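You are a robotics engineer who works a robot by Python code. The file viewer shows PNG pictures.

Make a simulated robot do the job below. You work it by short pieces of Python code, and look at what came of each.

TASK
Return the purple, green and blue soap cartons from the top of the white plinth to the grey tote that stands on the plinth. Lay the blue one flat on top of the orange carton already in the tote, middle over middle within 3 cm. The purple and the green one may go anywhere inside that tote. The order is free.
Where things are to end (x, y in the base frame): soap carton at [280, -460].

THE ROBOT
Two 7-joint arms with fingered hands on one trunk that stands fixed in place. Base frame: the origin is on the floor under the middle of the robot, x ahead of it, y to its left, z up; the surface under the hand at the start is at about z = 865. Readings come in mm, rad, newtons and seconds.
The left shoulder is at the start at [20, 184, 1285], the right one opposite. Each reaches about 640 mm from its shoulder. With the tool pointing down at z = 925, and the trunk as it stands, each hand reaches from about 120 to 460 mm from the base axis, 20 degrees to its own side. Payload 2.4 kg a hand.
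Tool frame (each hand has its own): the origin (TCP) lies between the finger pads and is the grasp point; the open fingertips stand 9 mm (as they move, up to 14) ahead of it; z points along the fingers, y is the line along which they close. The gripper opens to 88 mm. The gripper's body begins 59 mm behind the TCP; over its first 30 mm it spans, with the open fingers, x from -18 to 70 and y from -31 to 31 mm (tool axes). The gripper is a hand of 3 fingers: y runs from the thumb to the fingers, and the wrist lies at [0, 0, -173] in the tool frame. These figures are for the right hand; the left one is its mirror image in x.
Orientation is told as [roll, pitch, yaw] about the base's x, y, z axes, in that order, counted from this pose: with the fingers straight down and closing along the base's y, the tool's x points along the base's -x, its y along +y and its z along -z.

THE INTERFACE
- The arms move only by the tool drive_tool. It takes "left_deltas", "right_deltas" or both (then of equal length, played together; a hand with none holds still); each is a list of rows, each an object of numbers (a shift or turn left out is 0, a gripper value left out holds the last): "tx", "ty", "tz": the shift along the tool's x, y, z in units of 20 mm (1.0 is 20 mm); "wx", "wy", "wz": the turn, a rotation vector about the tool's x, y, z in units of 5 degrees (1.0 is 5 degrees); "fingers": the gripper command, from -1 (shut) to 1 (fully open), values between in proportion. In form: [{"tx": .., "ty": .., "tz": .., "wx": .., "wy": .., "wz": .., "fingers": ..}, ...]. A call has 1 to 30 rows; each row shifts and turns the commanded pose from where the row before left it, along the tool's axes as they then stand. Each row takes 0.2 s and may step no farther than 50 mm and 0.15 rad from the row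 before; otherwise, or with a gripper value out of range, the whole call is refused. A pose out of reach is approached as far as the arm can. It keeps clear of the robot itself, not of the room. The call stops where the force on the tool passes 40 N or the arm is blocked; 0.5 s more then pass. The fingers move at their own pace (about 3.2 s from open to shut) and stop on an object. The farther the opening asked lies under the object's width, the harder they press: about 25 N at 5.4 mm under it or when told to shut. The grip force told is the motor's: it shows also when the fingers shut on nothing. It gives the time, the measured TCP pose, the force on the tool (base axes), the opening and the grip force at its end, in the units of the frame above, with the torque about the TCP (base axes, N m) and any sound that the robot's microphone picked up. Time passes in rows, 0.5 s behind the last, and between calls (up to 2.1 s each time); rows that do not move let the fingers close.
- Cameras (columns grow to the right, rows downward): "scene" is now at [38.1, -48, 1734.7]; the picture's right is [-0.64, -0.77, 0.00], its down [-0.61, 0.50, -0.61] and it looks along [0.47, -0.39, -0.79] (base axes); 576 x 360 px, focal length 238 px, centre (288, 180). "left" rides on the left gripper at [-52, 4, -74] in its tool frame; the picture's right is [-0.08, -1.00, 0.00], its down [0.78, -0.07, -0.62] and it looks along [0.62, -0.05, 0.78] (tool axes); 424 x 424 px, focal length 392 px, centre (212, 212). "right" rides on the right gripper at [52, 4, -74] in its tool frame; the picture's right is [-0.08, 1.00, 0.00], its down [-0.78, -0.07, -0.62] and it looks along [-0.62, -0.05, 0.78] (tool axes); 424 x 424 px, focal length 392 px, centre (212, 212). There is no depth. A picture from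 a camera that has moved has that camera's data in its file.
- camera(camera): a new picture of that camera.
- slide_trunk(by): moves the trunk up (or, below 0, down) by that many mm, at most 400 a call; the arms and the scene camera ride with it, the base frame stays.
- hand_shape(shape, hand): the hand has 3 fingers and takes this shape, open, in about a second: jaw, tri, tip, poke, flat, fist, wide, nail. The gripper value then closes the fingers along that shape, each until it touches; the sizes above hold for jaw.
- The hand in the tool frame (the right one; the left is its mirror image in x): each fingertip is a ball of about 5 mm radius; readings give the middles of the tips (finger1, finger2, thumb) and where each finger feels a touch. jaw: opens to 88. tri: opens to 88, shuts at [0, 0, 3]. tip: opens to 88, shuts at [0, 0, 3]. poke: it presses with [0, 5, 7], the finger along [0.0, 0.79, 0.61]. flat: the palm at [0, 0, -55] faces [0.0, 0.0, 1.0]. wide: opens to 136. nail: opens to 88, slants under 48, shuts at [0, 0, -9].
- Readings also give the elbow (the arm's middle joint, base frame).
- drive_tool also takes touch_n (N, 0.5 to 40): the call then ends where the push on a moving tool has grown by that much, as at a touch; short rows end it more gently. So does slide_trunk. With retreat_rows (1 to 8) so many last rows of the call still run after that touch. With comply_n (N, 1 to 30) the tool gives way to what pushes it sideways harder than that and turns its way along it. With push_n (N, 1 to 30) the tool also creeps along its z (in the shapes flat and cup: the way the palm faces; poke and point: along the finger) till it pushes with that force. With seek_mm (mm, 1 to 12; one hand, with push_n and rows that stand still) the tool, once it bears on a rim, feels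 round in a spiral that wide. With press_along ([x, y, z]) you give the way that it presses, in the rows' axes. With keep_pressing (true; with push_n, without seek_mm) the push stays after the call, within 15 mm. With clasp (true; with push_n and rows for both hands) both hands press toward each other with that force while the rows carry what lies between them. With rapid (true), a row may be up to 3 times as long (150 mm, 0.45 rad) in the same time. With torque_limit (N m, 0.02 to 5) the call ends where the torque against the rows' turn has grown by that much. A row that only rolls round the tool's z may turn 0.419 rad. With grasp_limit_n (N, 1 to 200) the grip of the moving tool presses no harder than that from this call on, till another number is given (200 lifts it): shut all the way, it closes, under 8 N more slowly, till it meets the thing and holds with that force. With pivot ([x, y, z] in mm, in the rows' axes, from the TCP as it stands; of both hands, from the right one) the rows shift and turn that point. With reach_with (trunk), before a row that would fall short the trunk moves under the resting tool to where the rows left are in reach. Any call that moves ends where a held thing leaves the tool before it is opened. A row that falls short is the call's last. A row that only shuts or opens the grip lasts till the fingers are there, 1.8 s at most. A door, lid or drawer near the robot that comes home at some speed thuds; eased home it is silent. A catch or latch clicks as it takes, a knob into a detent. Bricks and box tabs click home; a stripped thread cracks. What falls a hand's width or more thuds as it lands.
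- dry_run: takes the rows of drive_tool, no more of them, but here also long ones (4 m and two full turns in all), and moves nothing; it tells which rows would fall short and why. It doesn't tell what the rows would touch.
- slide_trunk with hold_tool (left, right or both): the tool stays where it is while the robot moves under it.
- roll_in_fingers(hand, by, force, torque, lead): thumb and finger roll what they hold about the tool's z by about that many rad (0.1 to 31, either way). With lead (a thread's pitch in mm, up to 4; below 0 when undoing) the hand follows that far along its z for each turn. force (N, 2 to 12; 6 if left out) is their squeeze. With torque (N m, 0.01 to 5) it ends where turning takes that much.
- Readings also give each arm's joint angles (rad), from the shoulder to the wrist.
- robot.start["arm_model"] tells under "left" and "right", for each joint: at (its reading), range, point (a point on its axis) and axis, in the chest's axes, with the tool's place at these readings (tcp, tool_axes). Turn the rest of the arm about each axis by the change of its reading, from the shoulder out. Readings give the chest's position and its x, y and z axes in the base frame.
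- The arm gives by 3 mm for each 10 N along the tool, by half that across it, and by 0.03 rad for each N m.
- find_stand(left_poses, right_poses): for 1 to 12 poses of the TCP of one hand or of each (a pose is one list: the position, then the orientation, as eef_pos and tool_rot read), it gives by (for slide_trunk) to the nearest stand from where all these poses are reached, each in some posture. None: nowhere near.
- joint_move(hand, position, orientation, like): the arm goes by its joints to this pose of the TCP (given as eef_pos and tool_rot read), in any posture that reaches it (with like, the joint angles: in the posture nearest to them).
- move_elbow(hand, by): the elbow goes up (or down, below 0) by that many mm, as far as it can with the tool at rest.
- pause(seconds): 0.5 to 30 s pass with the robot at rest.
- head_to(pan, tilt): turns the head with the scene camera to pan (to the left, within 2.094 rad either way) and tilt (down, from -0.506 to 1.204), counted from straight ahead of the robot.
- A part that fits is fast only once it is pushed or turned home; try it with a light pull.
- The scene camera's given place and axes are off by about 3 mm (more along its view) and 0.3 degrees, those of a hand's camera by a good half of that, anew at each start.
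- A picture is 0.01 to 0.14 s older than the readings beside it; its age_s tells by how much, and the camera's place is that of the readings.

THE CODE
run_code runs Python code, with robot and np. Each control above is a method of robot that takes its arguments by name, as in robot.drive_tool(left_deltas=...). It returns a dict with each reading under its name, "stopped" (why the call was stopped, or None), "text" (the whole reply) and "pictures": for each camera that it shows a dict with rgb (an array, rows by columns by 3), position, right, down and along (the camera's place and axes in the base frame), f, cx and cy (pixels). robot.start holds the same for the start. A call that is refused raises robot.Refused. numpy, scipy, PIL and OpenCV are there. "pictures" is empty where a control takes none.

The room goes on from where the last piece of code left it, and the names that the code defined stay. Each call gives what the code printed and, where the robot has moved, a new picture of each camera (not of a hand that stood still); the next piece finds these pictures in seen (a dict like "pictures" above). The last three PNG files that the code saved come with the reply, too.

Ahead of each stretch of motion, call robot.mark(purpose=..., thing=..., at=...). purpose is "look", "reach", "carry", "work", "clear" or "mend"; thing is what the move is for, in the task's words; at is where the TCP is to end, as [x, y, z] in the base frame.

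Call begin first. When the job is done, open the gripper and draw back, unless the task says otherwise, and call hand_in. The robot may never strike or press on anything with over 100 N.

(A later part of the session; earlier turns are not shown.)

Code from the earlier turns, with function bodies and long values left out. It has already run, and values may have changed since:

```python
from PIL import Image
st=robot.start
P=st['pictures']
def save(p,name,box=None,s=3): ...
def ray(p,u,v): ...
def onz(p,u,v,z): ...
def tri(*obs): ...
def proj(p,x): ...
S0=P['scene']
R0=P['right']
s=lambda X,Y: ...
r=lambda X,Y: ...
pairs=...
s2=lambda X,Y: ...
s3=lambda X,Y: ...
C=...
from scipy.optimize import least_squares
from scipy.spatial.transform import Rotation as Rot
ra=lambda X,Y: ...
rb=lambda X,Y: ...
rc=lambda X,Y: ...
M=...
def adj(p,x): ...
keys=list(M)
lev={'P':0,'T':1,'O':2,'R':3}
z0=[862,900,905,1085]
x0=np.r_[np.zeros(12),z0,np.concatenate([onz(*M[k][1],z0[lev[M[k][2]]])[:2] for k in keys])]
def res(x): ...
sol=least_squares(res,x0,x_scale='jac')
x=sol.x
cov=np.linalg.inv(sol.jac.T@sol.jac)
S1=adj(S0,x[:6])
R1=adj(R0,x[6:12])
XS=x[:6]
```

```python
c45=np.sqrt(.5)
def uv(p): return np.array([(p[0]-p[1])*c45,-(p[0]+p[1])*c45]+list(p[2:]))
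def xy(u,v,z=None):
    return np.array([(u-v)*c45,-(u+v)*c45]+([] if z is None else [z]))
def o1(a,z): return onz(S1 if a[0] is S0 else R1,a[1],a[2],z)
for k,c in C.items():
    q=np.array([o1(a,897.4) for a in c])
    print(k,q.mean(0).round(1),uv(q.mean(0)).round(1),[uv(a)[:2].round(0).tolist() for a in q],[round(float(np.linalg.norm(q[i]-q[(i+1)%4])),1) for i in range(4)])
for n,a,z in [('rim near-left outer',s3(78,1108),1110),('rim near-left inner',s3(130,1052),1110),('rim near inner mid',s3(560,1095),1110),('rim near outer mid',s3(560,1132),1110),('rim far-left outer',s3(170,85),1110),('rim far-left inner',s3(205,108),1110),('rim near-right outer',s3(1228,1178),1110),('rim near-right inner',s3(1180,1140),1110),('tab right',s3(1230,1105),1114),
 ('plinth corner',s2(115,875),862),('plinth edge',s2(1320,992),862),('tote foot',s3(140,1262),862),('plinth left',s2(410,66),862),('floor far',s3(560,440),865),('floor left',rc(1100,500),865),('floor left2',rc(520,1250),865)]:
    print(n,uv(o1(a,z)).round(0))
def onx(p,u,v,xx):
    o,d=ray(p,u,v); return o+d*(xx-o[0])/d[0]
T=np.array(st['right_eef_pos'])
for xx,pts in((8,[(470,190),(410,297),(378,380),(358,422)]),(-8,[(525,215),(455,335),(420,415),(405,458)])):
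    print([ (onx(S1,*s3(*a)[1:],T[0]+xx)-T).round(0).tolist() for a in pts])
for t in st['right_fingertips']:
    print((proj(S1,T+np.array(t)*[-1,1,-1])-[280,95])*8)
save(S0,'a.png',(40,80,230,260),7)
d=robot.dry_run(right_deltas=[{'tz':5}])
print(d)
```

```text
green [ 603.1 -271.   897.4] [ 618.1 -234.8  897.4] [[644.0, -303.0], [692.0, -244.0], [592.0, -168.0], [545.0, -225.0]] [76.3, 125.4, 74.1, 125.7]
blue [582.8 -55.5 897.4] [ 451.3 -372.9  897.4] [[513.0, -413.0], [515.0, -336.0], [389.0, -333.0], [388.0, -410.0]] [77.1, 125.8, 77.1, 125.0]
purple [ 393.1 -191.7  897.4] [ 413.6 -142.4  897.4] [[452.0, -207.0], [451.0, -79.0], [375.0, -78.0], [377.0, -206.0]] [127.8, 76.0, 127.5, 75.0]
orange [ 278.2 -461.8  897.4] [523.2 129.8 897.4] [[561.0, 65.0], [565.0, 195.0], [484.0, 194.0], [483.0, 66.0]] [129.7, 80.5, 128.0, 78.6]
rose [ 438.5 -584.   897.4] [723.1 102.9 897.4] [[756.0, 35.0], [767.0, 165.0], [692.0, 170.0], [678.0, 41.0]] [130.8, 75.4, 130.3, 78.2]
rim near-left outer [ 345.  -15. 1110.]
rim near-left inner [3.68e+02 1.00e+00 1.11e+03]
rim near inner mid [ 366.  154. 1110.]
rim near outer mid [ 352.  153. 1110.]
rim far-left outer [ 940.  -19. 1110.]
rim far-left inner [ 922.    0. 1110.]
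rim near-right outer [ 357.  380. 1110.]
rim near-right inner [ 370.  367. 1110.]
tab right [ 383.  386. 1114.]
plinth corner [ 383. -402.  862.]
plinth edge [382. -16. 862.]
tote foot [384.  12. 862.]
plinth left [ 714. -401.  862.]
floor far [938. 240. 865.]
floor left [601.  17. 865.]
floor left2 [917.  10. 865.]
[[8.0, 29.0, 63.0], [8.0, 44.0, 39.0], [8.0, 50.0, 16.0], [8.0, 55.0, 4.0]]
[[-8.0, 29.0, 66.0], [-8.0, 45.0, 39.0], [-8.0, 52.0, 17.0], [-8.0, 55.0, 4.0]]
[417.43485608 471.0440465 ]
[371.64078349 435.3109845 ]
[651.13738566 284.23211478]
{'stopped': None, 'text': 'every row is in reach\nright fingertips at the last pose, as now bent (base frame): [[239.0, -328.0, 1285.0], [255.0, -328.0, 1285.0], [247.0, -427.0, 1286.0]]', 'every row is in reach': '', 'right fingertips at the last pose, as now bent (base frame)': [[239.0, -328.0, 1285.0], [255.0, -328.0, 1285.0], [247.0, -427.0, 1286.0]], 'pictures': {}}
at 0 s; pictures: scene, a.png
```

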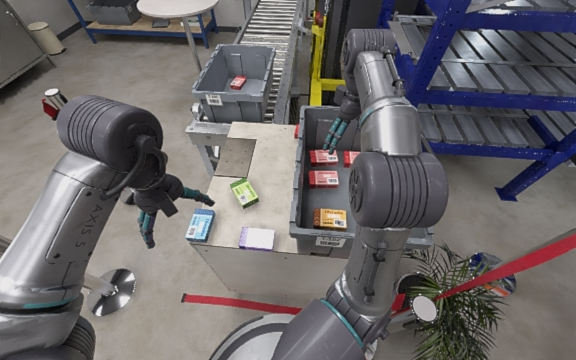

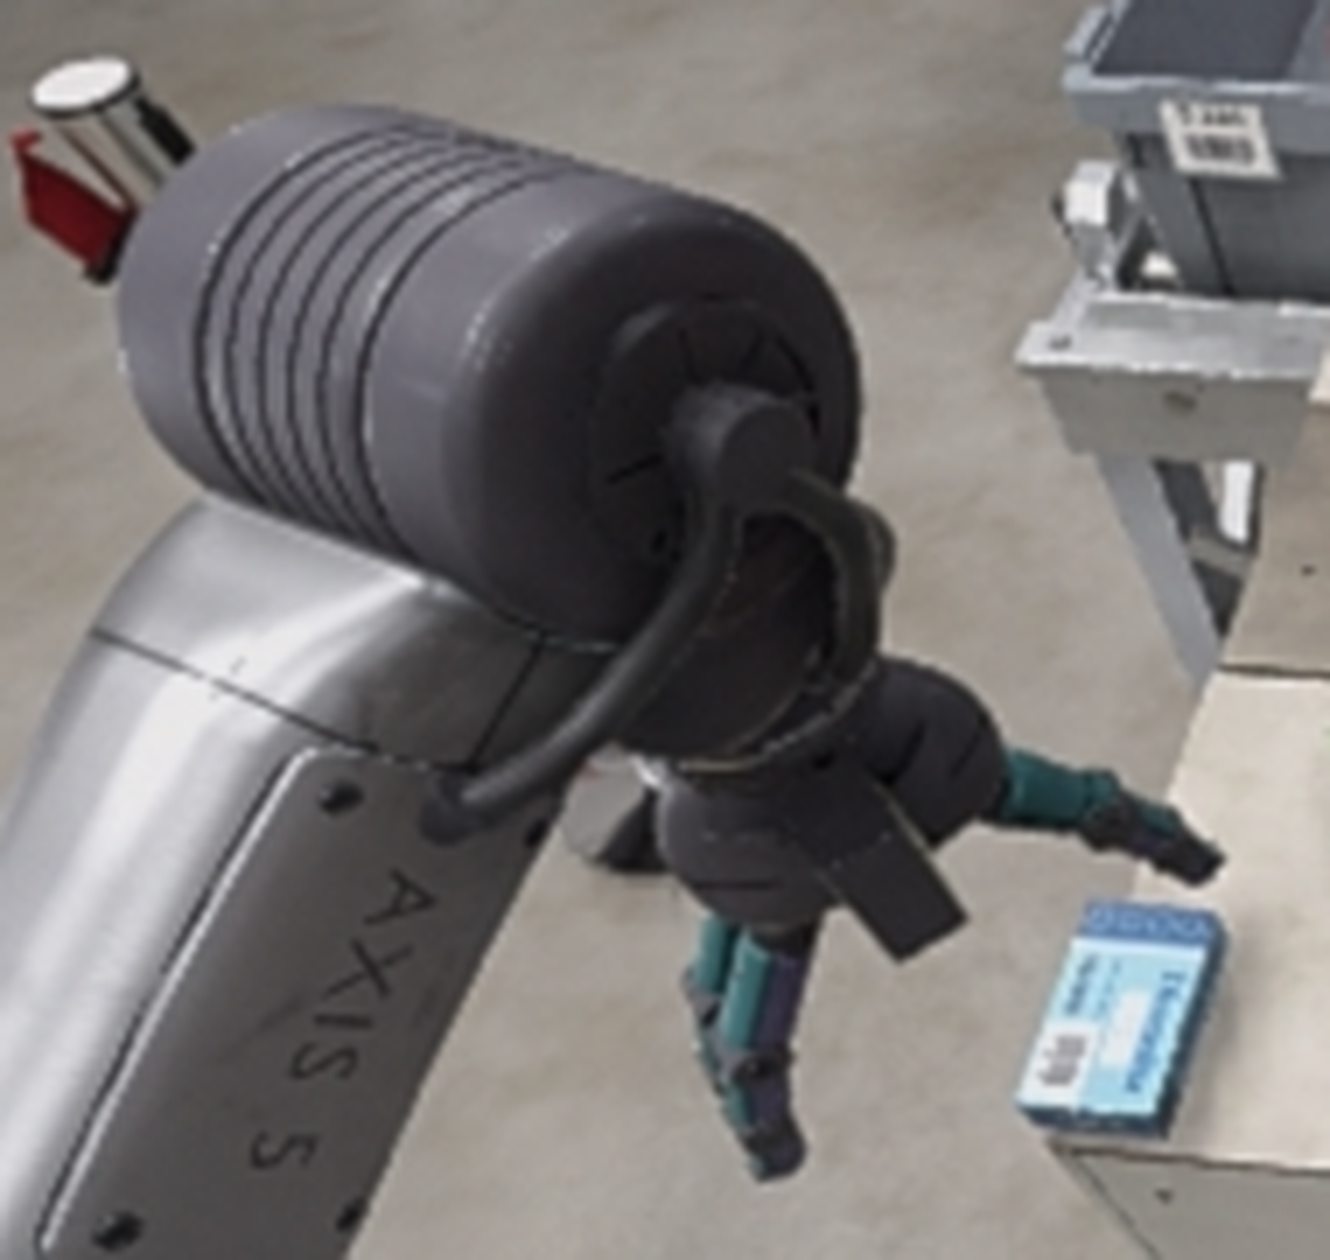

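```python
from PIL import ImageDraw
AM=st['arm_model']
D0=np.diag([-1.,1,-1])
def rpy2R(r): return Rot.from_euler('xyz',r).as_matrix()@D0
def R2rpy(R): return Rot.from_matrix(R@D0).as_euler('xyz')
def fk(h,q,cz):
    m=AM[h];R=np.eye(3);t=np.zeros(3);pts=[];ax=[]
    for i in range(7):
        p=np.array(m['point'][i]);a=np.array(m['axis'][i]);a=a/np.linalg.norm(a)
        pts.append(R@p+t);ax.append(R@a)
        Ri=Rot.from_rotvec(a*(q[i]-m['at'][i])).as_matrix()
        t=t+R@(p-Ri@p);R=R@Ri
    c=np.array([1.2,-0.1,cz])
    return R@np.array(m['tcp'])+t+c,R@np.array(m['tool_axes']).T,np.array(pts)+c,np.array(ax)
for h in('left','right'):
    p,R,pts,ax=fk(h,np.zeros(7),0);print(h,p.round(),R.round(2).tolist(),pts.round().tolist(),ax.round(2).tolist())
im=Image.open('a.png');dr=ImageDraw.Draw(im)
TL=np.array(st['left_eef_pos'])
for t,c in [((-52,4,-74),'red'),((52,4,-74),'yellow'),((0,0,-173),'white'),((0,0,-59),'white'),((0,0,-91),'white'),((0,-50,3),'lime'),((8,49,3),'lime'),((-8,49,3),'lime')]:
    a=(proj(S1,TL+D0@np.array(t))-[40,80])*7;dr.ellipse([a[0]-6,a[1]-6,a[0]+6,a[1]+6],fill=c)
im.save('b.png')
print('post base',onz(S1,111,292,10),'top',onz(S1,52,92,1000))
print('post2',onz(S1,424,307,1000))
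```

```text
left [  21.  184. -633.] [[-0.0, 1.0, 0.0], [1.0, 0.0, -0.0], [-0.0, 0.0, -1.0]] [[21.0, 123.0, 0.0], [21.0, 184.0, 0.0], [21.0, 184.0, -72.0], [-5.0, 184.0, -239.0], [21.0, 184.0, -310.0], [21.0, 184.0, -460.0], [21.0, 184.0, -515.0]] [[0.0, -1.0, 0.0], [1.0, 0.0, 0.0], [-0.0, 0.0, 1.0], [-0.0, 1.0, -0.0], [-0.0, 0.0, 1.0], [-0.0, -1.0, 0.0], [-0.0, 0.0, 1.0]]
right [  21. -184. -633.] [[0.0, 1.0, 0.0], [1.0, -0.0, -0.0], [-0.0, 0.0, -1.0]] [[21.0, -123.0, 0.0], [21.0, -184.0, 0.0], [21.0, -184.0, -72.0], [-5.0, -184.0, -239.0], [21.0, -184.0, -310.0], [21.0, -184.0, -460.0], [21.0, -184.0, -515.0]] [[0.0, -1.0, 0.0], [-1.0, 0.0, -0.0], [0.0, -0.0, -1.0], [-0.0, 1.0, -0.0], [0.0, -0.0, -1.0], [-0.0, -1.0, 0.0], [0.0, -0.0, -1.0]]
post base [1075.15900798  632.41386269   10.        ] top [1734.16519957  197.58513559 1000.        ]
post2 [-109.5904065  -412.31236612 1000.        ]
at 0 s; pictures: b.png
```

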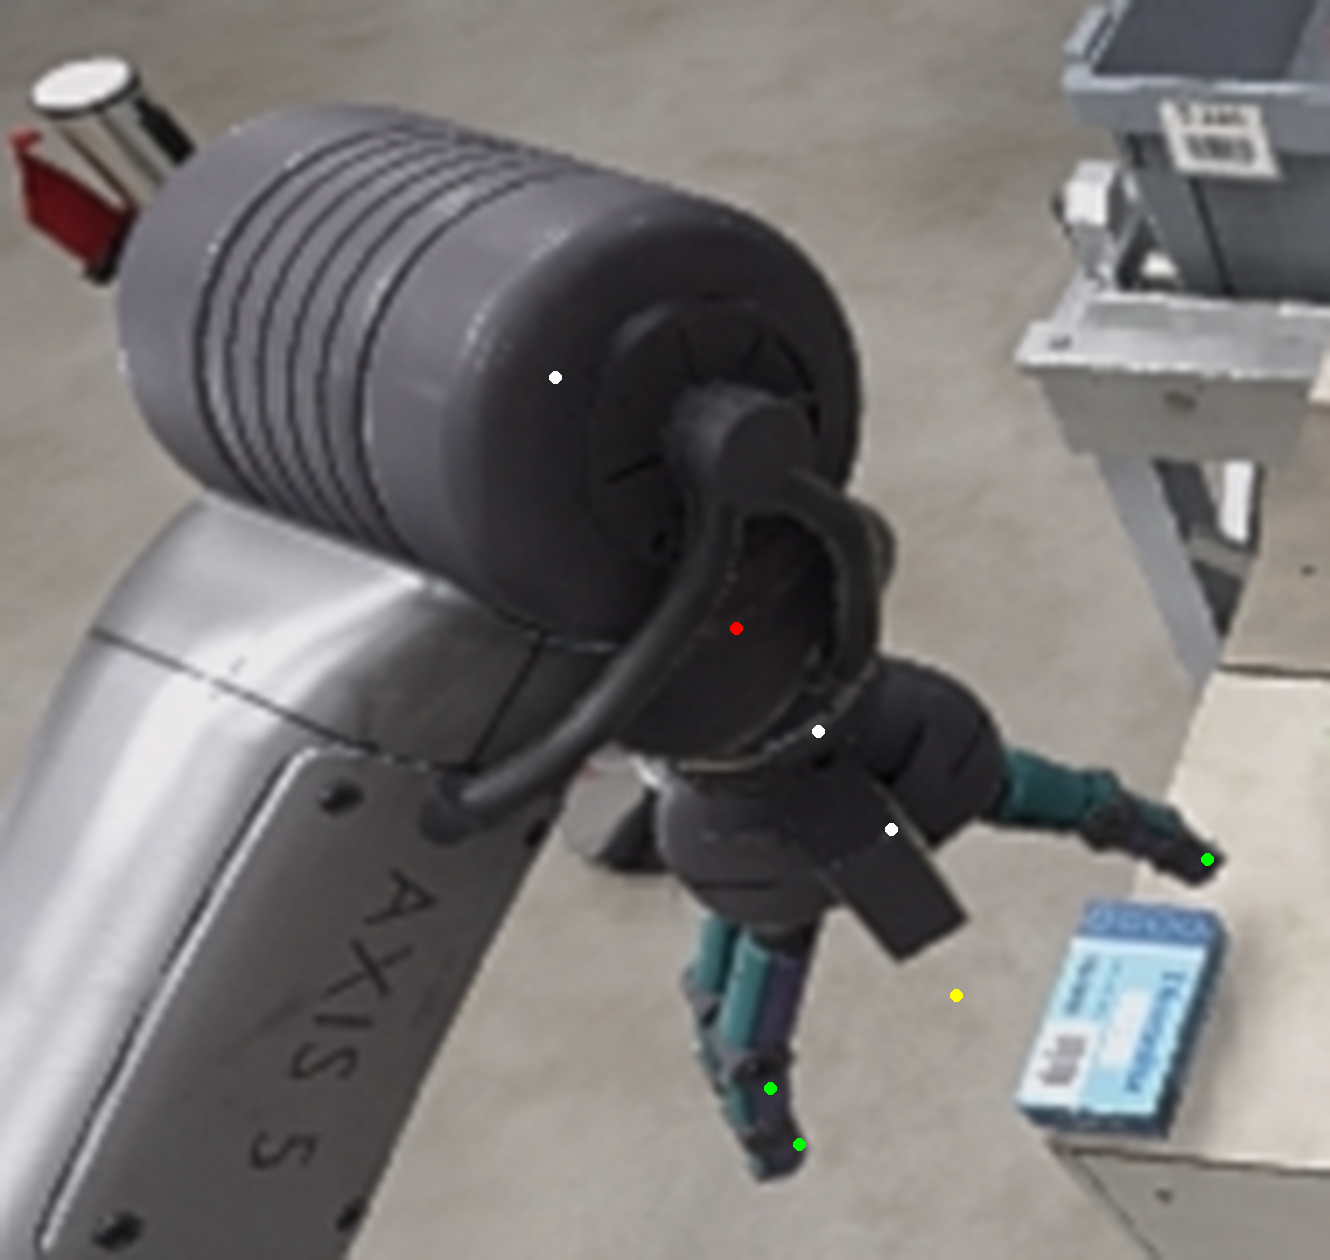

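```python
LU=np.hypot(239,26);LF=np.hypot(221,26)
SH={'left':np.array([20.9,184.3,0]),'right':np.array([20.9,-184.3,0])}
def geo(h,p,R,cz,sw):
    """sw: 0 elbow up, + toward left"""
    S=SH[h]+[0,0,cz];W=p-173*R[:,2];d=np.linalg.norm(W-S)
    if d>458.5:return None
    n=(W-S)/d;up=np.array([0,0,1.])-n*n[2];up/=np.linalg.norm(up);lf=np.cross(up,n)
    a=(LU**2-LF**2+d*d)/(2*d);hh=np.sqrt(LU**2-a*a);e=up*np.cos(sw)+lf*np.sin(sw)
    return S,S+a*n+hh*e,W
def chain(S,E,W):
    n=(W-S)/np.linalg.norm(W-S);e=(E-S)-n*((E-S)@n);e/=np.linalg.norm(e);ax=np.cross(n,e)
    fu=Rot.from_rotvec(-ax*np.arctan2(26,239)).apply((E-S)/np.linalg.norm(E-S))
    ff=Rot.from_rotvec(ax*np.arctan2(26,221)).apply((E-W)/np.linalg.norm(E-W))
    return S+fu*180,W+ff*160
def boxd(P,lo,hi):
    d=np.maximum(np.array(lo)-P,P-np.array(hi));return np.linalg.norm(np.maximum(d,0),axis=1)+np.minimum(d.max(1),0)
BOX=[([345,-19,1070],[370,386,1112]),([360,-5,862],[385,372,1070]),([345,-19,1070],[945,2,1114]),([360,-5,862],[930,17,1070]),([345,365,1070],[945,386,1114]),([360,350,862],[930,372,1070]),([905,-19,862],[945,386,1112]),([382,-402,0],[1100,400,863])]
UVM=np.array([[c45,-c45,0],[-c45,-c45,0],[0,0,1]])
def dist(P):
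    P=np.atleast_2d(P)@UVM.T
    return min(boxd(P,*b).min() for b in BOX)
def seg(a,b,n=25):return a+(b-a)*np.linspace(0,1,n)[:,None]
def clear(S,E,W):
    U,F=chain(S,E,W)
    return np.array([dist(np.r_[seg(S,U),seg(U,E,6)])-45,dist(E)-55,dist(np.r_[seg(E,F,8),seg(F,W)])-36,dist(W)-50])
def toolR(h,head,tilt):
    """fingers lean toward base heading `head` (deg) by tilt; camera on the heading side (on top)"""
    a=np.radians(head);t=np.radians(tilt);f=np.array([np.cos(a),np.sin(a),0])
    z=f*np.sin(t)+np.array([0,0,-np.cos(t)]);c=f*np.cos(t)+np.array([0,0,np.sin(t)])
    x=c if h=='right' else -c
    return np.c_[x,np.cross(z,x),z]
def scan(name,h,p,R,czs,sws=(0,)):
    print(name,'wrist',uv(p-173*R[:,2]).round())
    for cz in czs:
        o=[]
        for sw in sws:
            g=geo(h,p,R,cz,np.radians(sw))
            o.append(None if g is None else int(clear(*g).min()))
        print('  ',cz,int(np.linalg.norm(p-173*R[:,2]-SH[h]-[0,0,cz])),o)
sws=(-60,-30,0,30,60,90,120)
scan('purple','right',xy(413.6,-142.4,882),toolR('right',45,0),(1283,1230,1180,1130),sws)
scan('purple place','right',xy(510,272,885),toolR('right',45,0),(1283,1230,1180,1130),sws)
scan('blue place','right',xy(522,129,920),toolR('right',45,0),(1283,1230,1180,1130),sws)
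G=np.array([603.1,-271,884]);gd=np.array([np.cos(np.radians(-7.2)),np.sin(np.radians(-7.2)),0])
for th,d in((36,40),(42,35),(48,30),(55,30)):
    scan(f'green {th} {d}','right',G-gd*d,toolR('right',-7.2,th),(1100,1060,1030,1000,960),sws)
for th in(36,42,48):
  for uu in (480,510,540):
    R=toolR('right',-135,th);W=xy(uu,120,887+173*np.cos(np.radians(th)))
    scan(f'green place {th}','right',W+173*R[:,2],R,(1230,1180),sws)
```

```text
purple wrist [ 414. -142. 1055.]
   1283 436 [2, 19, 31, 39, 42, 41, 34]
   1230 411 [-9, 15, 35, 48, 55, 56, 47]
   1180 392 [-22, 8, 32, 49, 61, 63, 55]
   1130 379 [-34, -2, 24, 47, 64, 67, 62]
purple place wrist [ 510.  272. 1058.]
   1283 456 [-5, -1, 0, 0, -2, -6, -17]
   1230 432 [-11, 4, 14, 14, 4, -26, -58]
   1180 415 [-21, 0, 12, 13, 0, -47, -52]
   1130 403 [-34, -10, 3, 4, -19, -57, -61]
blue place wrist [ 522.  129. 1093.]
   1283 422 [37, 53, 58, 54, 39, 16, -18]
   1230 401 [29, 49, 56, 51, 31, -10, -39]
   1180 387 [17, 41, 49, 42, 19, -34, -46]
   1130 378 [1, 28, 36, 29, 3, -58, -45]
green 36 40 wrist [ 506. -148. 1024.]
   1100 453 [-65, -62, -45, -22, -5, 2, 5]
   1060 448 [-55, -63, -45, -16, 4, 18, 25]
   1030 447 [-59, -61, -43, -15, 8, 27, 27]
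   1000 447 [-56, -48, -40, -14, 12, 32, 26]
   960 451 [-51, -37, -23, -4, 20, 26, 19]
green 42 35 wrist [ 499. -142. 1013.]
   1100 446 [-59, -60, -45, -15, 7, 17, 23]
   1060 440 [-55, -65, -44, -9, 16, 33, 32]
   1030 438 [-63, -63, -41, -7, 20, 38, 34]
   1000 438 [-61, -56, -37, -6, 24, 38, 35]
   960 441 [-57, -39, -29, -1, 31, 36, 33]
green 48 30 wrist [ 493. -138. 1000.]
   1100 441 [-56, -60, -45, -11, 14, 27, 27]
   1060 434 [-56, -67, -44, -5, 24, 39, 33]
   1030 431 [-66, -65, -41, -2, 29, 42, 36]
   1000 430 [-65, -58, -36, 0, 33, 43, 38]
   960 431 [-60, -40, -29, 3, 35, 41, 37]
green 55 30 wrist [ 482. -130.  983.]
   1100 433 [-53, -59, -45, -5, 23, 36, 30]
   1060 423 [-59, -64, -44, 0, 32, 45, 37]
   1030 419 [-64, -66, -40, 4, 39, 48, 41]
   1000 417 [-65, -62, -35, 6, 43, 50, 43]
   960 417 [-65, -43, -27, 10, 42, 49, 43]
green place 36 wrist [ 480.  120. 1027.]
   1230 391 [-17, 5, 12, 5, -16, -47, -45]
   1180 368 [-25, 0, 9, 1, -24, -47, -45]
green place 36 wrist [ 510.  120. 1027.]
   1230 417 [-11, 6, 14, 7, -10, -41, -42]
   1180 395 [-18, 4, 13, 4, -16, -48, -46]
green place 36 wrist [ 540.  120. 1027.]
   1230 444 [-13, 3, 7, 4, -13, -42, -46]
   1180 423 [-23, 6, 12, 6, -23, -62, -46]
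green place 42 wrist [ 480.  120. 1016.]
   1230 397 [-24, -1, 6, 0, -23, -46, -45]
   1180 373 [-31, -4, 4, -3, -29, -44, -46]
green place 42 wrist [ 510.  120. 1016.]
   1230 423 [-17, 0, 5, 0, -16, -45, -39]
   1180 400 [-23, -1, 6, 0, -21, -48, -46]
green place 42 wrist [ 540.  120. 1016.]
   1230 449 [-24, -6, -1, -6, -24, -48, -47]
   1180 427 [-32, -1, 4, -1, -32, -62, -46]
green place 48 wrist [ 480.  120. 1003.]
   1230 404 [-30, -9, -1, -8, -28, -46, -46]
   1180 378 [-34, -10, 0, -9, -33, -46, -46]
green place 48 wrist [ 510.  120. 1003.]
   1230 429 [-24, -7, -1, -6, -23, -46, -43]
   1180 405 [-29, -5, 1, -4, -29, -48, -46]
green place 48 wrist [ 540.  120. 1003.]
   1230 455 [-37, -24, -19, -24, -37, -55, -50]
   1180 432 [-42, -13, -5, -13, -42, -62, -45]
at 0 s; pictures: none, as the robot has not moved
```

```python
from scipy.spatial.transform import Slerp
from scipy.ndimage import gaussian_filter1d
cur=dict(st)
def upd(o,show=True):
    global last
    last=o
    for k,v in o.items():
        if k not in('pictures','text'):cur[k]=v
    if show: rep()
    return o
def pose(h): return np.array(cur[h+'_eef_pos'],float),rpy2R(cur[h+'_tool_rot'])
def swivel(S,E,W):
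    n=(W-S)/np.linalg.norm(W-S);up=np.array([0,0,1.])-n*n[2];up/=np.linalg.norm(up);lf=np.cross(up,n)
    return np.degrees(np.arctan2((E-S)@lf,(E-S)@up))
def rep(hs=('left','right')):
    print('t',cur['t'],'stopped',cur['stopped'],'chest',cur['chest position'])
    for h in hs:
        p,R,pts,_=fk(h,cur[h+'_joint angles'],cur['chest position'][2]);g=(pts[1],pts[3],pts[5])
        print(h,cur[h+'_eef_pos'],'uv',uv(cur[h+'_eef_pos'])[:2].round(1),cur[h+'_tool_rot'],'F',cur[h+'_ft_force'],'open',cur[h+'_opening'],cur[h+'_finger_force'],'q',cur[h+'_joint angles'],'sw',round(swivel(*g)),'clr',clear(*g).round())
    for k in last:
        if k not in st and k!='pictures':print('  ',k,last[k])
def path(p0,R0,wps,step=38,rstep=0.12,rnd=25,n=None,acc=3):
    Ps=[np.array(p0,float)]+[np.array(w[0],float) for w in wps];Rs=Rot.from_matrix([R0]+[w[1] for w in wps])
    L=[max(np.linalg.norm(Ps[i+1]-Ps[i]),(Rs[i].inv()*Rs[i+1]).magnitude()*step/rstep,1e-3) for i in range(len(wps))]
    sk=np.r_[0,np.cumsum(L)];pad=3*rnd if len(wps)>1 else 0
    ss=np.arange(-pad,sk[-1]+pad+0.5,0.5).clip(0,sk[-1])
    P=np.c_[[np.interp(ss,sk,[p[k] for p in Ps]) for k in range(3)]].T
    Q=Slerp(sk,Rs)(ss).as_quat()
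    for i in range(1,len(Q)):
        if Q[i]@Q[i-1]<0:Q[i]*=-1
    if pad:
        P=gaussian_filter1d(P,2*rnd,axis=0,mode='nearest',truncate=3);Q=gaussian_filter1d(Q,2*rnd,axis=0,mode='nearest',truncate=3)
    RR=Rot.from_quat(Q)
    dl=np.maximum(np.linalg.norm(np.diff(P,axis=0),axis=1),(RR[:-1].inv()*RR[1:]).magnitude()*step/rstep)+1e-9
    al=np.r_[0,np.cumsum(dl)]
    prof=lambda m:np.minimum(1,np.minimum(np.arange(1,m+1),np.arange(m,0,-1))/acc)
    if n is None:
        n=1
        while prof(n).sum()*step<al[-1]:n+=1
    f=np.cumsum(prof(n));f=f/f[-1]*al[-1]
    return [(np.array([np.interp(a,al,P[:,k]) for k in range(3)]),Rot.from_quat([np.interp(a,al,Q[:,k]) for k in range(4)]).as_matrix()) for a in f]
def torows(p,R,pl,fing=None):
    rows=[]
    for i,(q,Q) in enumerate(pl):
        t=R.T@(q-p)/20;w=np.degrees(Rot.from_matrix(R.T@Q).as_rotvec())/5
        rw=dict(zip(('tx','ty','tz','wx','wy','wz'),map(float,np.r_[t,w])))
        if fing and i in fing:rw['fingers']=fing[i]
        rows.append(rw);p,R=q,Q
    return rows
def ikstep(h,q,p,R,cz,it=30):
    q=np.array(q,float);lo,hi=np.array(AM[h]['range']).T
    for _ in range(it):
        a,A,pts,ax=fk(h,q,cz)
        e=np.r_[(p-a)/1000,Rot.from_matrix(R@A.T).as_rotvec()*0.3]
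        if np.linalg.norm(e)<1e-4:break
        J=np.r_[np.cross(ax,(a-pts)/1000).T,ax.T*0.3]
        q=np.clip(q+J.T@np.linalg.solve(J@J.T+1e-5*np.eye(6),e),lo,hi)
    return q,np.linalg.norm(e)*1000
def handpts(h,p,R):
    sx=1 if h=='right' else -1
    L=[(x,y,z) for x in(-14,14) for y in(-56,56) for z in(8,-25)]+[(sx*x,y,z) for x in(-18,70) for y in(-31,31) for z in(-59,-95)]+[(-sx*45,0,-85),(-sx*45,0,-115)]
    return p+np.array(L)@R.T
def sim(h,pl,q=None,cz=None,ev=2):
    q=cur[h+'_joint angles'] if q is None else q;cz=cz or cur['chest position'][2]
    for i,(p,R) in enumerate(pl):
        q,e=ikstep(h,q,p,R,cz);pts=fk(h,q,cz)[2];g=(pts[1],pts[3],pts[5])
        if i%ev==0 or i==len(pl)-1:print(i,uv(p).round(),q.round(2),'e',round(e,1),'sw',round(swivel(*g)),'arm',round(clear(*g).min()),'hand',round(dist(handpts(h,p,R))))
    return q
def go(h,wps,fing=None,kw={},**k):
    p,R=pose(h);pl=path(p,R,wps,**k)
    return upd(robot.drive_tool(**{h+'_deltas':torows(p,R,pl,fing)},**kw))
Rv=toolR('right',44.5,0)
PU=xy(413.6,-142.4,885)
p,R=pose('right');p[2]-=70
wps=[(np.r_[PU[:2],1190],toolR('right',75,0)),(np.r_[PU[:2],975],Rv)]
pl=path(p,R,wps);print(len(pl));q=sim('right',pl,cz=1213.5)
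ok=min(dist(handpts('right',*a)) for a in pl)>40 and len(pl)<=30
if ok:
    robot.mark(purpose='reach',thing='purple soap carton',at=PU.tolist())
    upd(robot.slide_trunk(by=-70))
    go('right',wps)
```

```text
23
0 [ 441.   87. 1315.] [ 2.95  0.13 -0.7   1.25  0.02 -1.67 -2.24] e 0.0 sw 2 arm 179 hand 196
2 [ 438.   62. 1301.] [ 2.91  0.05 -0.71  1.32  0.11 -1.61 -2.03] e 0.0 sw 9 arm 179 hand 179
4 [ 434.   32. 1285.] [ 2.84 -0.04 -0.72  1.39  0.22 -1.55 -1.79] e 0.0 sw 17 arm 179 hand 163
6 [4.310e+02 1.000e+00 1.268e+03] [ 2.77 -0.13 -0.73  1.43  0.34 -1.51 -1.55] e 0.0 sw 24 arm 179 hand 150
8 [ 427.  -29. 1252.] [ 2.69 -0.21 -0.73  1.44  0.45 -1.49 -1.3 ] e 0.0 sw 31 arm 179 hand 131
10 [ 423.  -59. 1235.] [ 2.61 -0.29 -0.74  1.43  0.55 -1.48 -1.04] e 0.0 sw 37 arm 179 hand 113
12 [ 420.  -90. 1219.] [ 2.53 -0.35 -0.75  1.4   0.65 -1.48 -0.76] e 0.0 sw 43 arm 179 hand 98
14 [ 416. -120. 1202.] [ 2.44 -0.4  -0.76  1.34  0.72 -1.48 -0.47] e 0.2 sw 46 arm 179 hand 97
16 [ 414. -142. 1163.] [ 2.39 -0.4  -0.64  1.36  0.71 -1.35 -0.16] e 0.9 sw 42 arm 178 hand 94
18 [ 414. -142. 1088.] [ 2.28 -0.4  -0.56  1.48  0.77 -1.1  -0.01] e 0.2 sw 39 arm 142 hand 95
20 [ 414. -142. 1013.] [ 2.09 -0.39 -0.54  1.49  0.88 -0.92  0.11] e 0.0 sw 38 arm 93 hand 79
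22 [ 414. -142.  975.] [ 1.98 -0.38 -0.54  1.46  0.93 -0.84  0.18] e 0.0 sw 37 arm 78 hand 78
t 1.4 stopped None chest [-0.4, 0.1, 1214.8]
left [274.5, -32.5, 1336.7] uv [ 217.1 -171.1] [-0.002, 0.001, 0.001] F [0.2, 0.1, -0.6] open 87.6 0.0 q [2.471, -0.133, 1.473, 0.787, 2.402, 2.016, -0.496] sw 54 clr [396. 409. 392. 393.]
right [247.0, -376.6, 1318.8] uv [441.   91.6] [0.0, 0.001, 0.0] F [0.4, 0.1, -0.4] open 87.7 0.0 q [2.96, 0.15, -0.695, 1.225, 0.003, -1.682, -2.278] sw 0 clr [180. 295. 294. 337.]
t 6.5 stopped None chest [-0.1, 0.2, 1215.3]
left [274.3, -33.4, 1335.5] uv [ 217.6 -170.3] [-0.002, 0.001, 0.001] F [-0.1, -0.6, 0.3] open 87.6 0.0 q [2.47, -0.126, 1.473, 0.805, 2.402, 2.009, -0.49] sw 54 clr [397. 411. 393. 392.]
right [393.9, -191.8, 971.7] uv [ 414.2 -142.9] [-0.002, -0.004, -2.363] F [-0.3, 0.2, 0.0] open 87.7 0.0 q [2.044, -0.195, -0.281, 1.436, 0.534, -0.705, 0.41] sw 20 clr [131. 151.  85.  79.]
   right joints allow a turn about the tool's z of [2.793, -4.363]
at 6 s; pictures: scene, right, left
```

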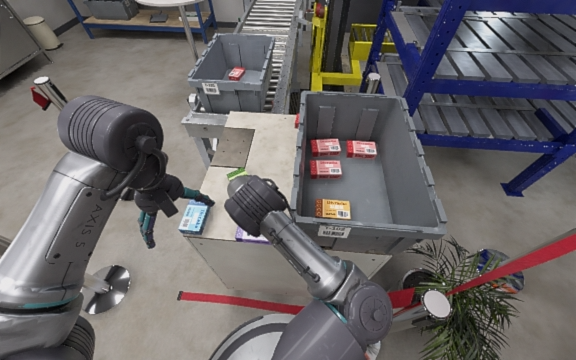

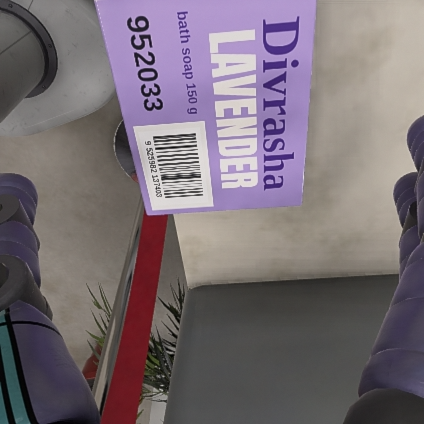

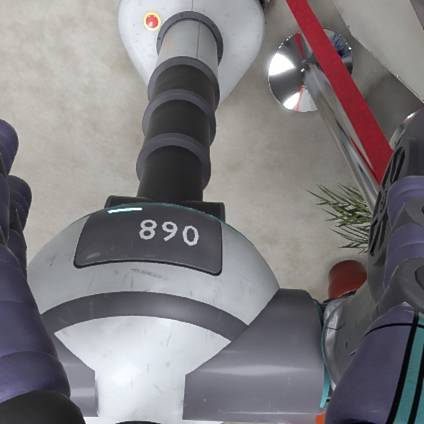

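```python
def adjS(p): return adj(p,XS)
SA=adjS(seen['scene']);RA=seen['right']
save(RA,'a.png',(80,0,340,240),5)
save(SA,'b.png',(200,80,460,350),5)
pts=[(97,0),(145,215),(303,206),(317,0)]
for z in(893,897,901):
    q=np.array([uv(onz(RA,*a,z)) for a in pts]);print(z,q[:,:2].round(1).tolist())
print([uv(onz(RA,*a,862)).round(1) for a in[(173,216),(188,287),(200,285),(398,274)]])
print(last['text'])
```

```text
893 [[376.0, -169.9], [373.3, -72.9], [452.2, -71.5], [452.3, -162.8]]
897 [[377.1, -170.5], [374.5, -76.1], [451.3, -74.7], [451.4, -163.6]]
901 [[378.2, -171.2], [375.7, -79.3], [450.4, -77.9], [450.6, -164.4]]
[array([380.8, -46. , 862. ]), array([381.3,  19.6, 862. ]), array([390.1,  18.2, 862. ]), array([527.1,  19.3, 862. ])]
t: 6.5
left_eef_pos: [274.3, -33.4, 1335.5]
left_tool_rot: [-0.002, 0.001, 0.001]
left_ft_force: [-0.1, -0.6, 0.3]
left_moment: [0.01, 0.04, 0.01]
left_opening: 87.6
left_finger_force: 0.0
left_shape: jaw
left_fingertips: [[-7.7, 48.8, 3.1], [7.6, 49.5, 3.5], [-0.2, -50.1, 3.0]]
left_joint angles: [2.47, -0.126, 1.473, 0.805, 2.402, 2.009, -0.49]
left_elbow: [166.9, 126.0, 1396.3]
right_eef_pos: [393.9, -191.8, 971.7]
right_tool_rot: [-0.002, -0.004, -2.363]
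right_ft_force: [-0.3, 0.2, 0.0]
right_moment: [0.02, 0.03, 0.0]
right_opening: 87.7
right_finger_force: 0.0
right_shape: jaw
right_fingertips: [[8.5, 49.3, 4.1], [-7.8, 49.2, 4.2], [0.2, -51.1, 4.1]]
right_joint angles: [2.044, -0.195, -0.281, 1.436, 0.534, -0.705, 0.41]
right_elbow: [241.3, -145.6, 1301.1]
right joints allow a turn about the tool's z of: [2.793, -4.363]
trunk travel left (down, up): [-428.0, 402.0]
chest position: [-0.1, 0.2, 1215.3]
chest axes: [[1.0, 0.0, -0.0003], [0.0, 1.0, 0.0], [0.0003, 0.0, 1.0]]
head pan, tilt: [-0.691, 0.911]
at 6 s; pictures: a.png, b.png
```

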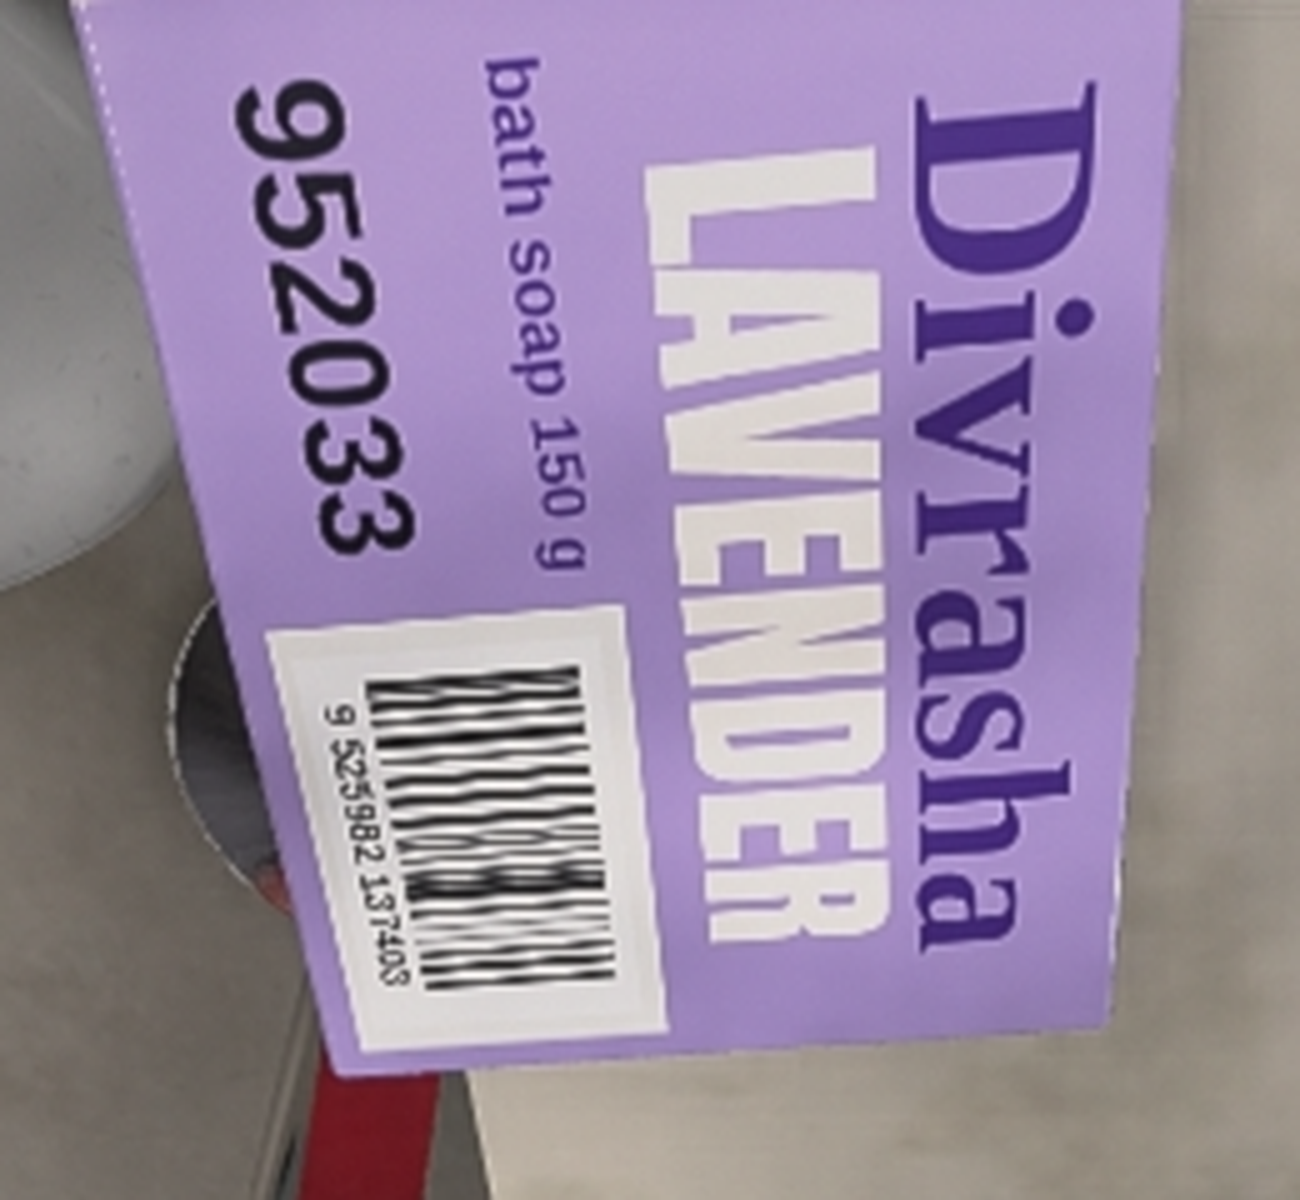

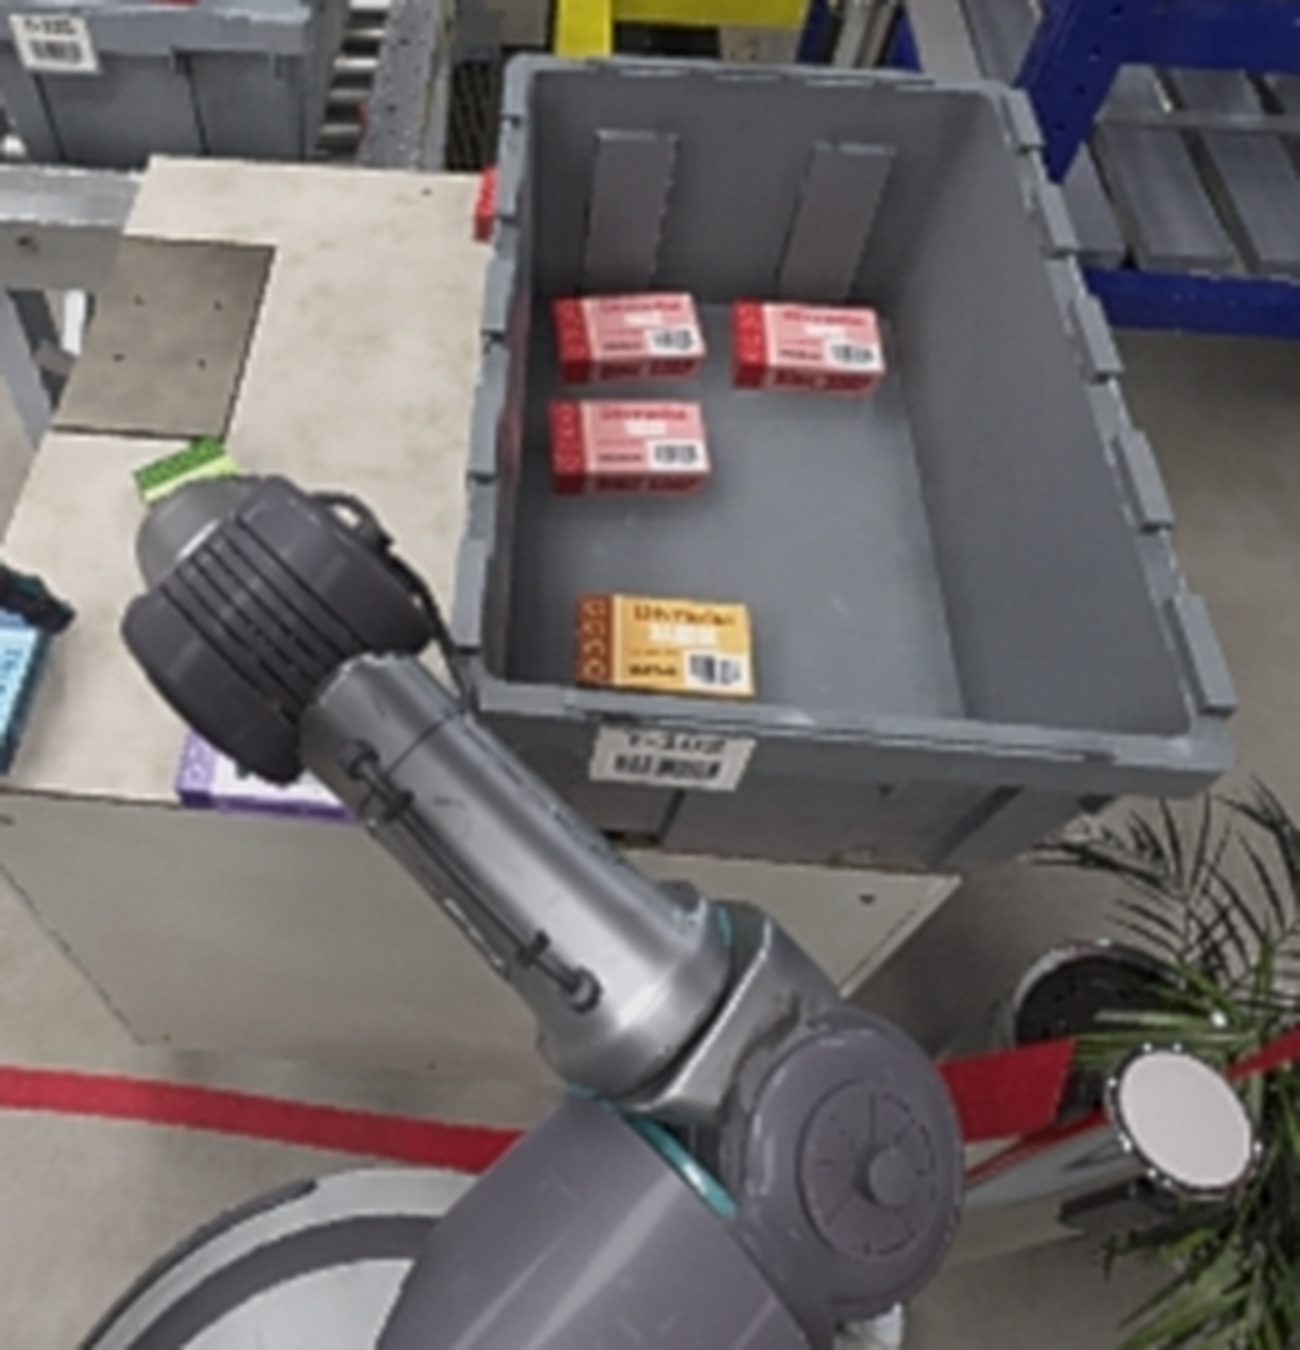

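```python
Rv=toolR('right',44.2,0)
PU=xy(414.5,-150,886)
robot.mark(purpose='reach',thing='purple soap carton',at=PU.tolist())
p,R=pose('right');pl=path(p,R,[(PU+[0,0,35],Rv),(PU,Rv)],step=22,rnd=10)
o=upd(robot.drive_tool(right_deltas=torows(p,R,pl)+[{'fingers':-1}],grasp_limit_n=15))
print(o['text'])
```

```text
t 13.1 stopped None chest [-1.5, 0.2, 1215.6]
left [272.2, -32.3, 1334.7] uv [ 215.3 -169.6] [-0.002, -0.001, 0.001] F [-0.2, -0.3, -0.9] open 87.6 0.0 q [2.47, -0.124, 1.475, 0.806, 2.403, 2.007, -0.489] sw 54 clr [398. 411. 393. 393.]
right [405.4, -192.0, 903.8] uv [ 422.4 -150.9] [0.065, 0.013, -2.372] F [8.6, -10.1, 34.5] open 33.9 14.8 q [1.799, -0.192, -0.284, 1.274, 0.548, -0.552, 0.456] sw 20 clr [ 93. 101.  58.  81.]
   right_touch [[5.6, 34.8, 7.4], [-9.0, 36.9, 7.0], None]
   right joints allow a turn about the tool's z of [2.793, -4.363]
t: 13.1
left_eef_pos: [272.2, -32.3, 1334.7]
left_tool_rot: [-0.002, -0.001, 0.001]
left_ft_force: [-0.2, -0.3, -0.9]
left_moment: [-0.01, -0.02, -0.01]
left_opening: 87.6
left_finger_force: 0.0
left_shape: jaw
left_fingertips: [[-7.7, 48.8, 3.1], [7.6, 49.5, 3.5], [-0.2, -50.1, 3.0]]
left_joint angles: [2.47, -0.124, 1.475, 0.806, 2.403, 2.007, -0.489]
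left_elbow: [168.3, 130.6, 1396.9]
right_eef_pos: [405.4, -192.0, 903.8]
right_tool_rot: [0.065, 0.013, -2.372]
right_ft_force: [8.6, -10.1, 34.5]
right_moment: [-0.98, -0.88, 0.01]
right_opening: 33.9
right_finger_force: 14.8
right_shape: jaw
right_fingertips: [[8.6, 34.3, 0.8], [-8.0, 36.2, 0.4], [-0.3, -5.9, -1.2]]
right_touch: [[5.6, 34.8, 7.4], [-9.0, 36.9, 7.0], -]
right_joint angles: [1.799, -0.192, -0.284, 1.274, 0.548, -0.552, 0.456]
right_elbow: [257.5, -147.2, 1246.8]
right joints allow a turn about the tool's z of: [2.793, -4.363]
trunk travel left (down, up): [-428.0, 402.0]
chest position: [-1.5, 0.2, 1215.6]
chest axes: [[1.0, -0.0001, 0.0009], [0.0001, 1.0, 0.0001], [-0.0009, -0.0001, 1.0]]
head pan, tilt: [-0.691, 0.911]
at 13 s; pictures: scene, right
```

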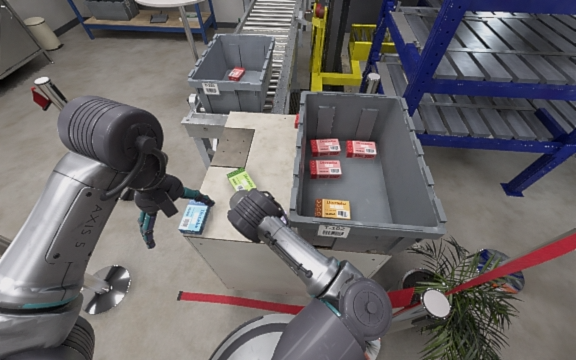

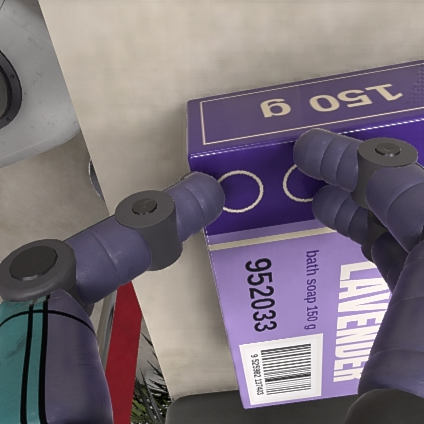

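```python
RB=seen['right']
save(RB,'a.png',None,3)
for k,p in o['pictures'].items(): print(k,p['position'],p['age_s'])
if 'right' in o['pictures']: save(o['pictures']['right'],'b.png',None,3)
print(RB['position'],RB['along'])
print([uv(onz(RB,*a,898.6)).round(1) for a in[(189,157),(424,118),(243,409),(360,400)]])
print([uv(onz(RB,*a,862)).round(1) for a in[(188,101),(424,53),(42,0),(90,165),(168,398)]])
save(seen['scene'],'c.png',(170,150,330,270),8)
```

```text
[ 440.6 -155.2  978.4] [-0.4423 -0.4201 -0.7924]
[array([ 416. , -157.1,  898.6]), array([ 469.5, -160.1,  898.6]), array([422.3, -34.4, 898.6]), array([472. , -31.5, 898.6])]
[array([ 415.9, -156. ,  862. ]), array([ 486.8, -162. ,  862. ]), array([ 382.1, -187.4,  862. ]), array([ 380.2, -137.9,  862. ]), array([380.1,  19.7, 862. ])]
at 13 s; pictures: a.png, c.png
```

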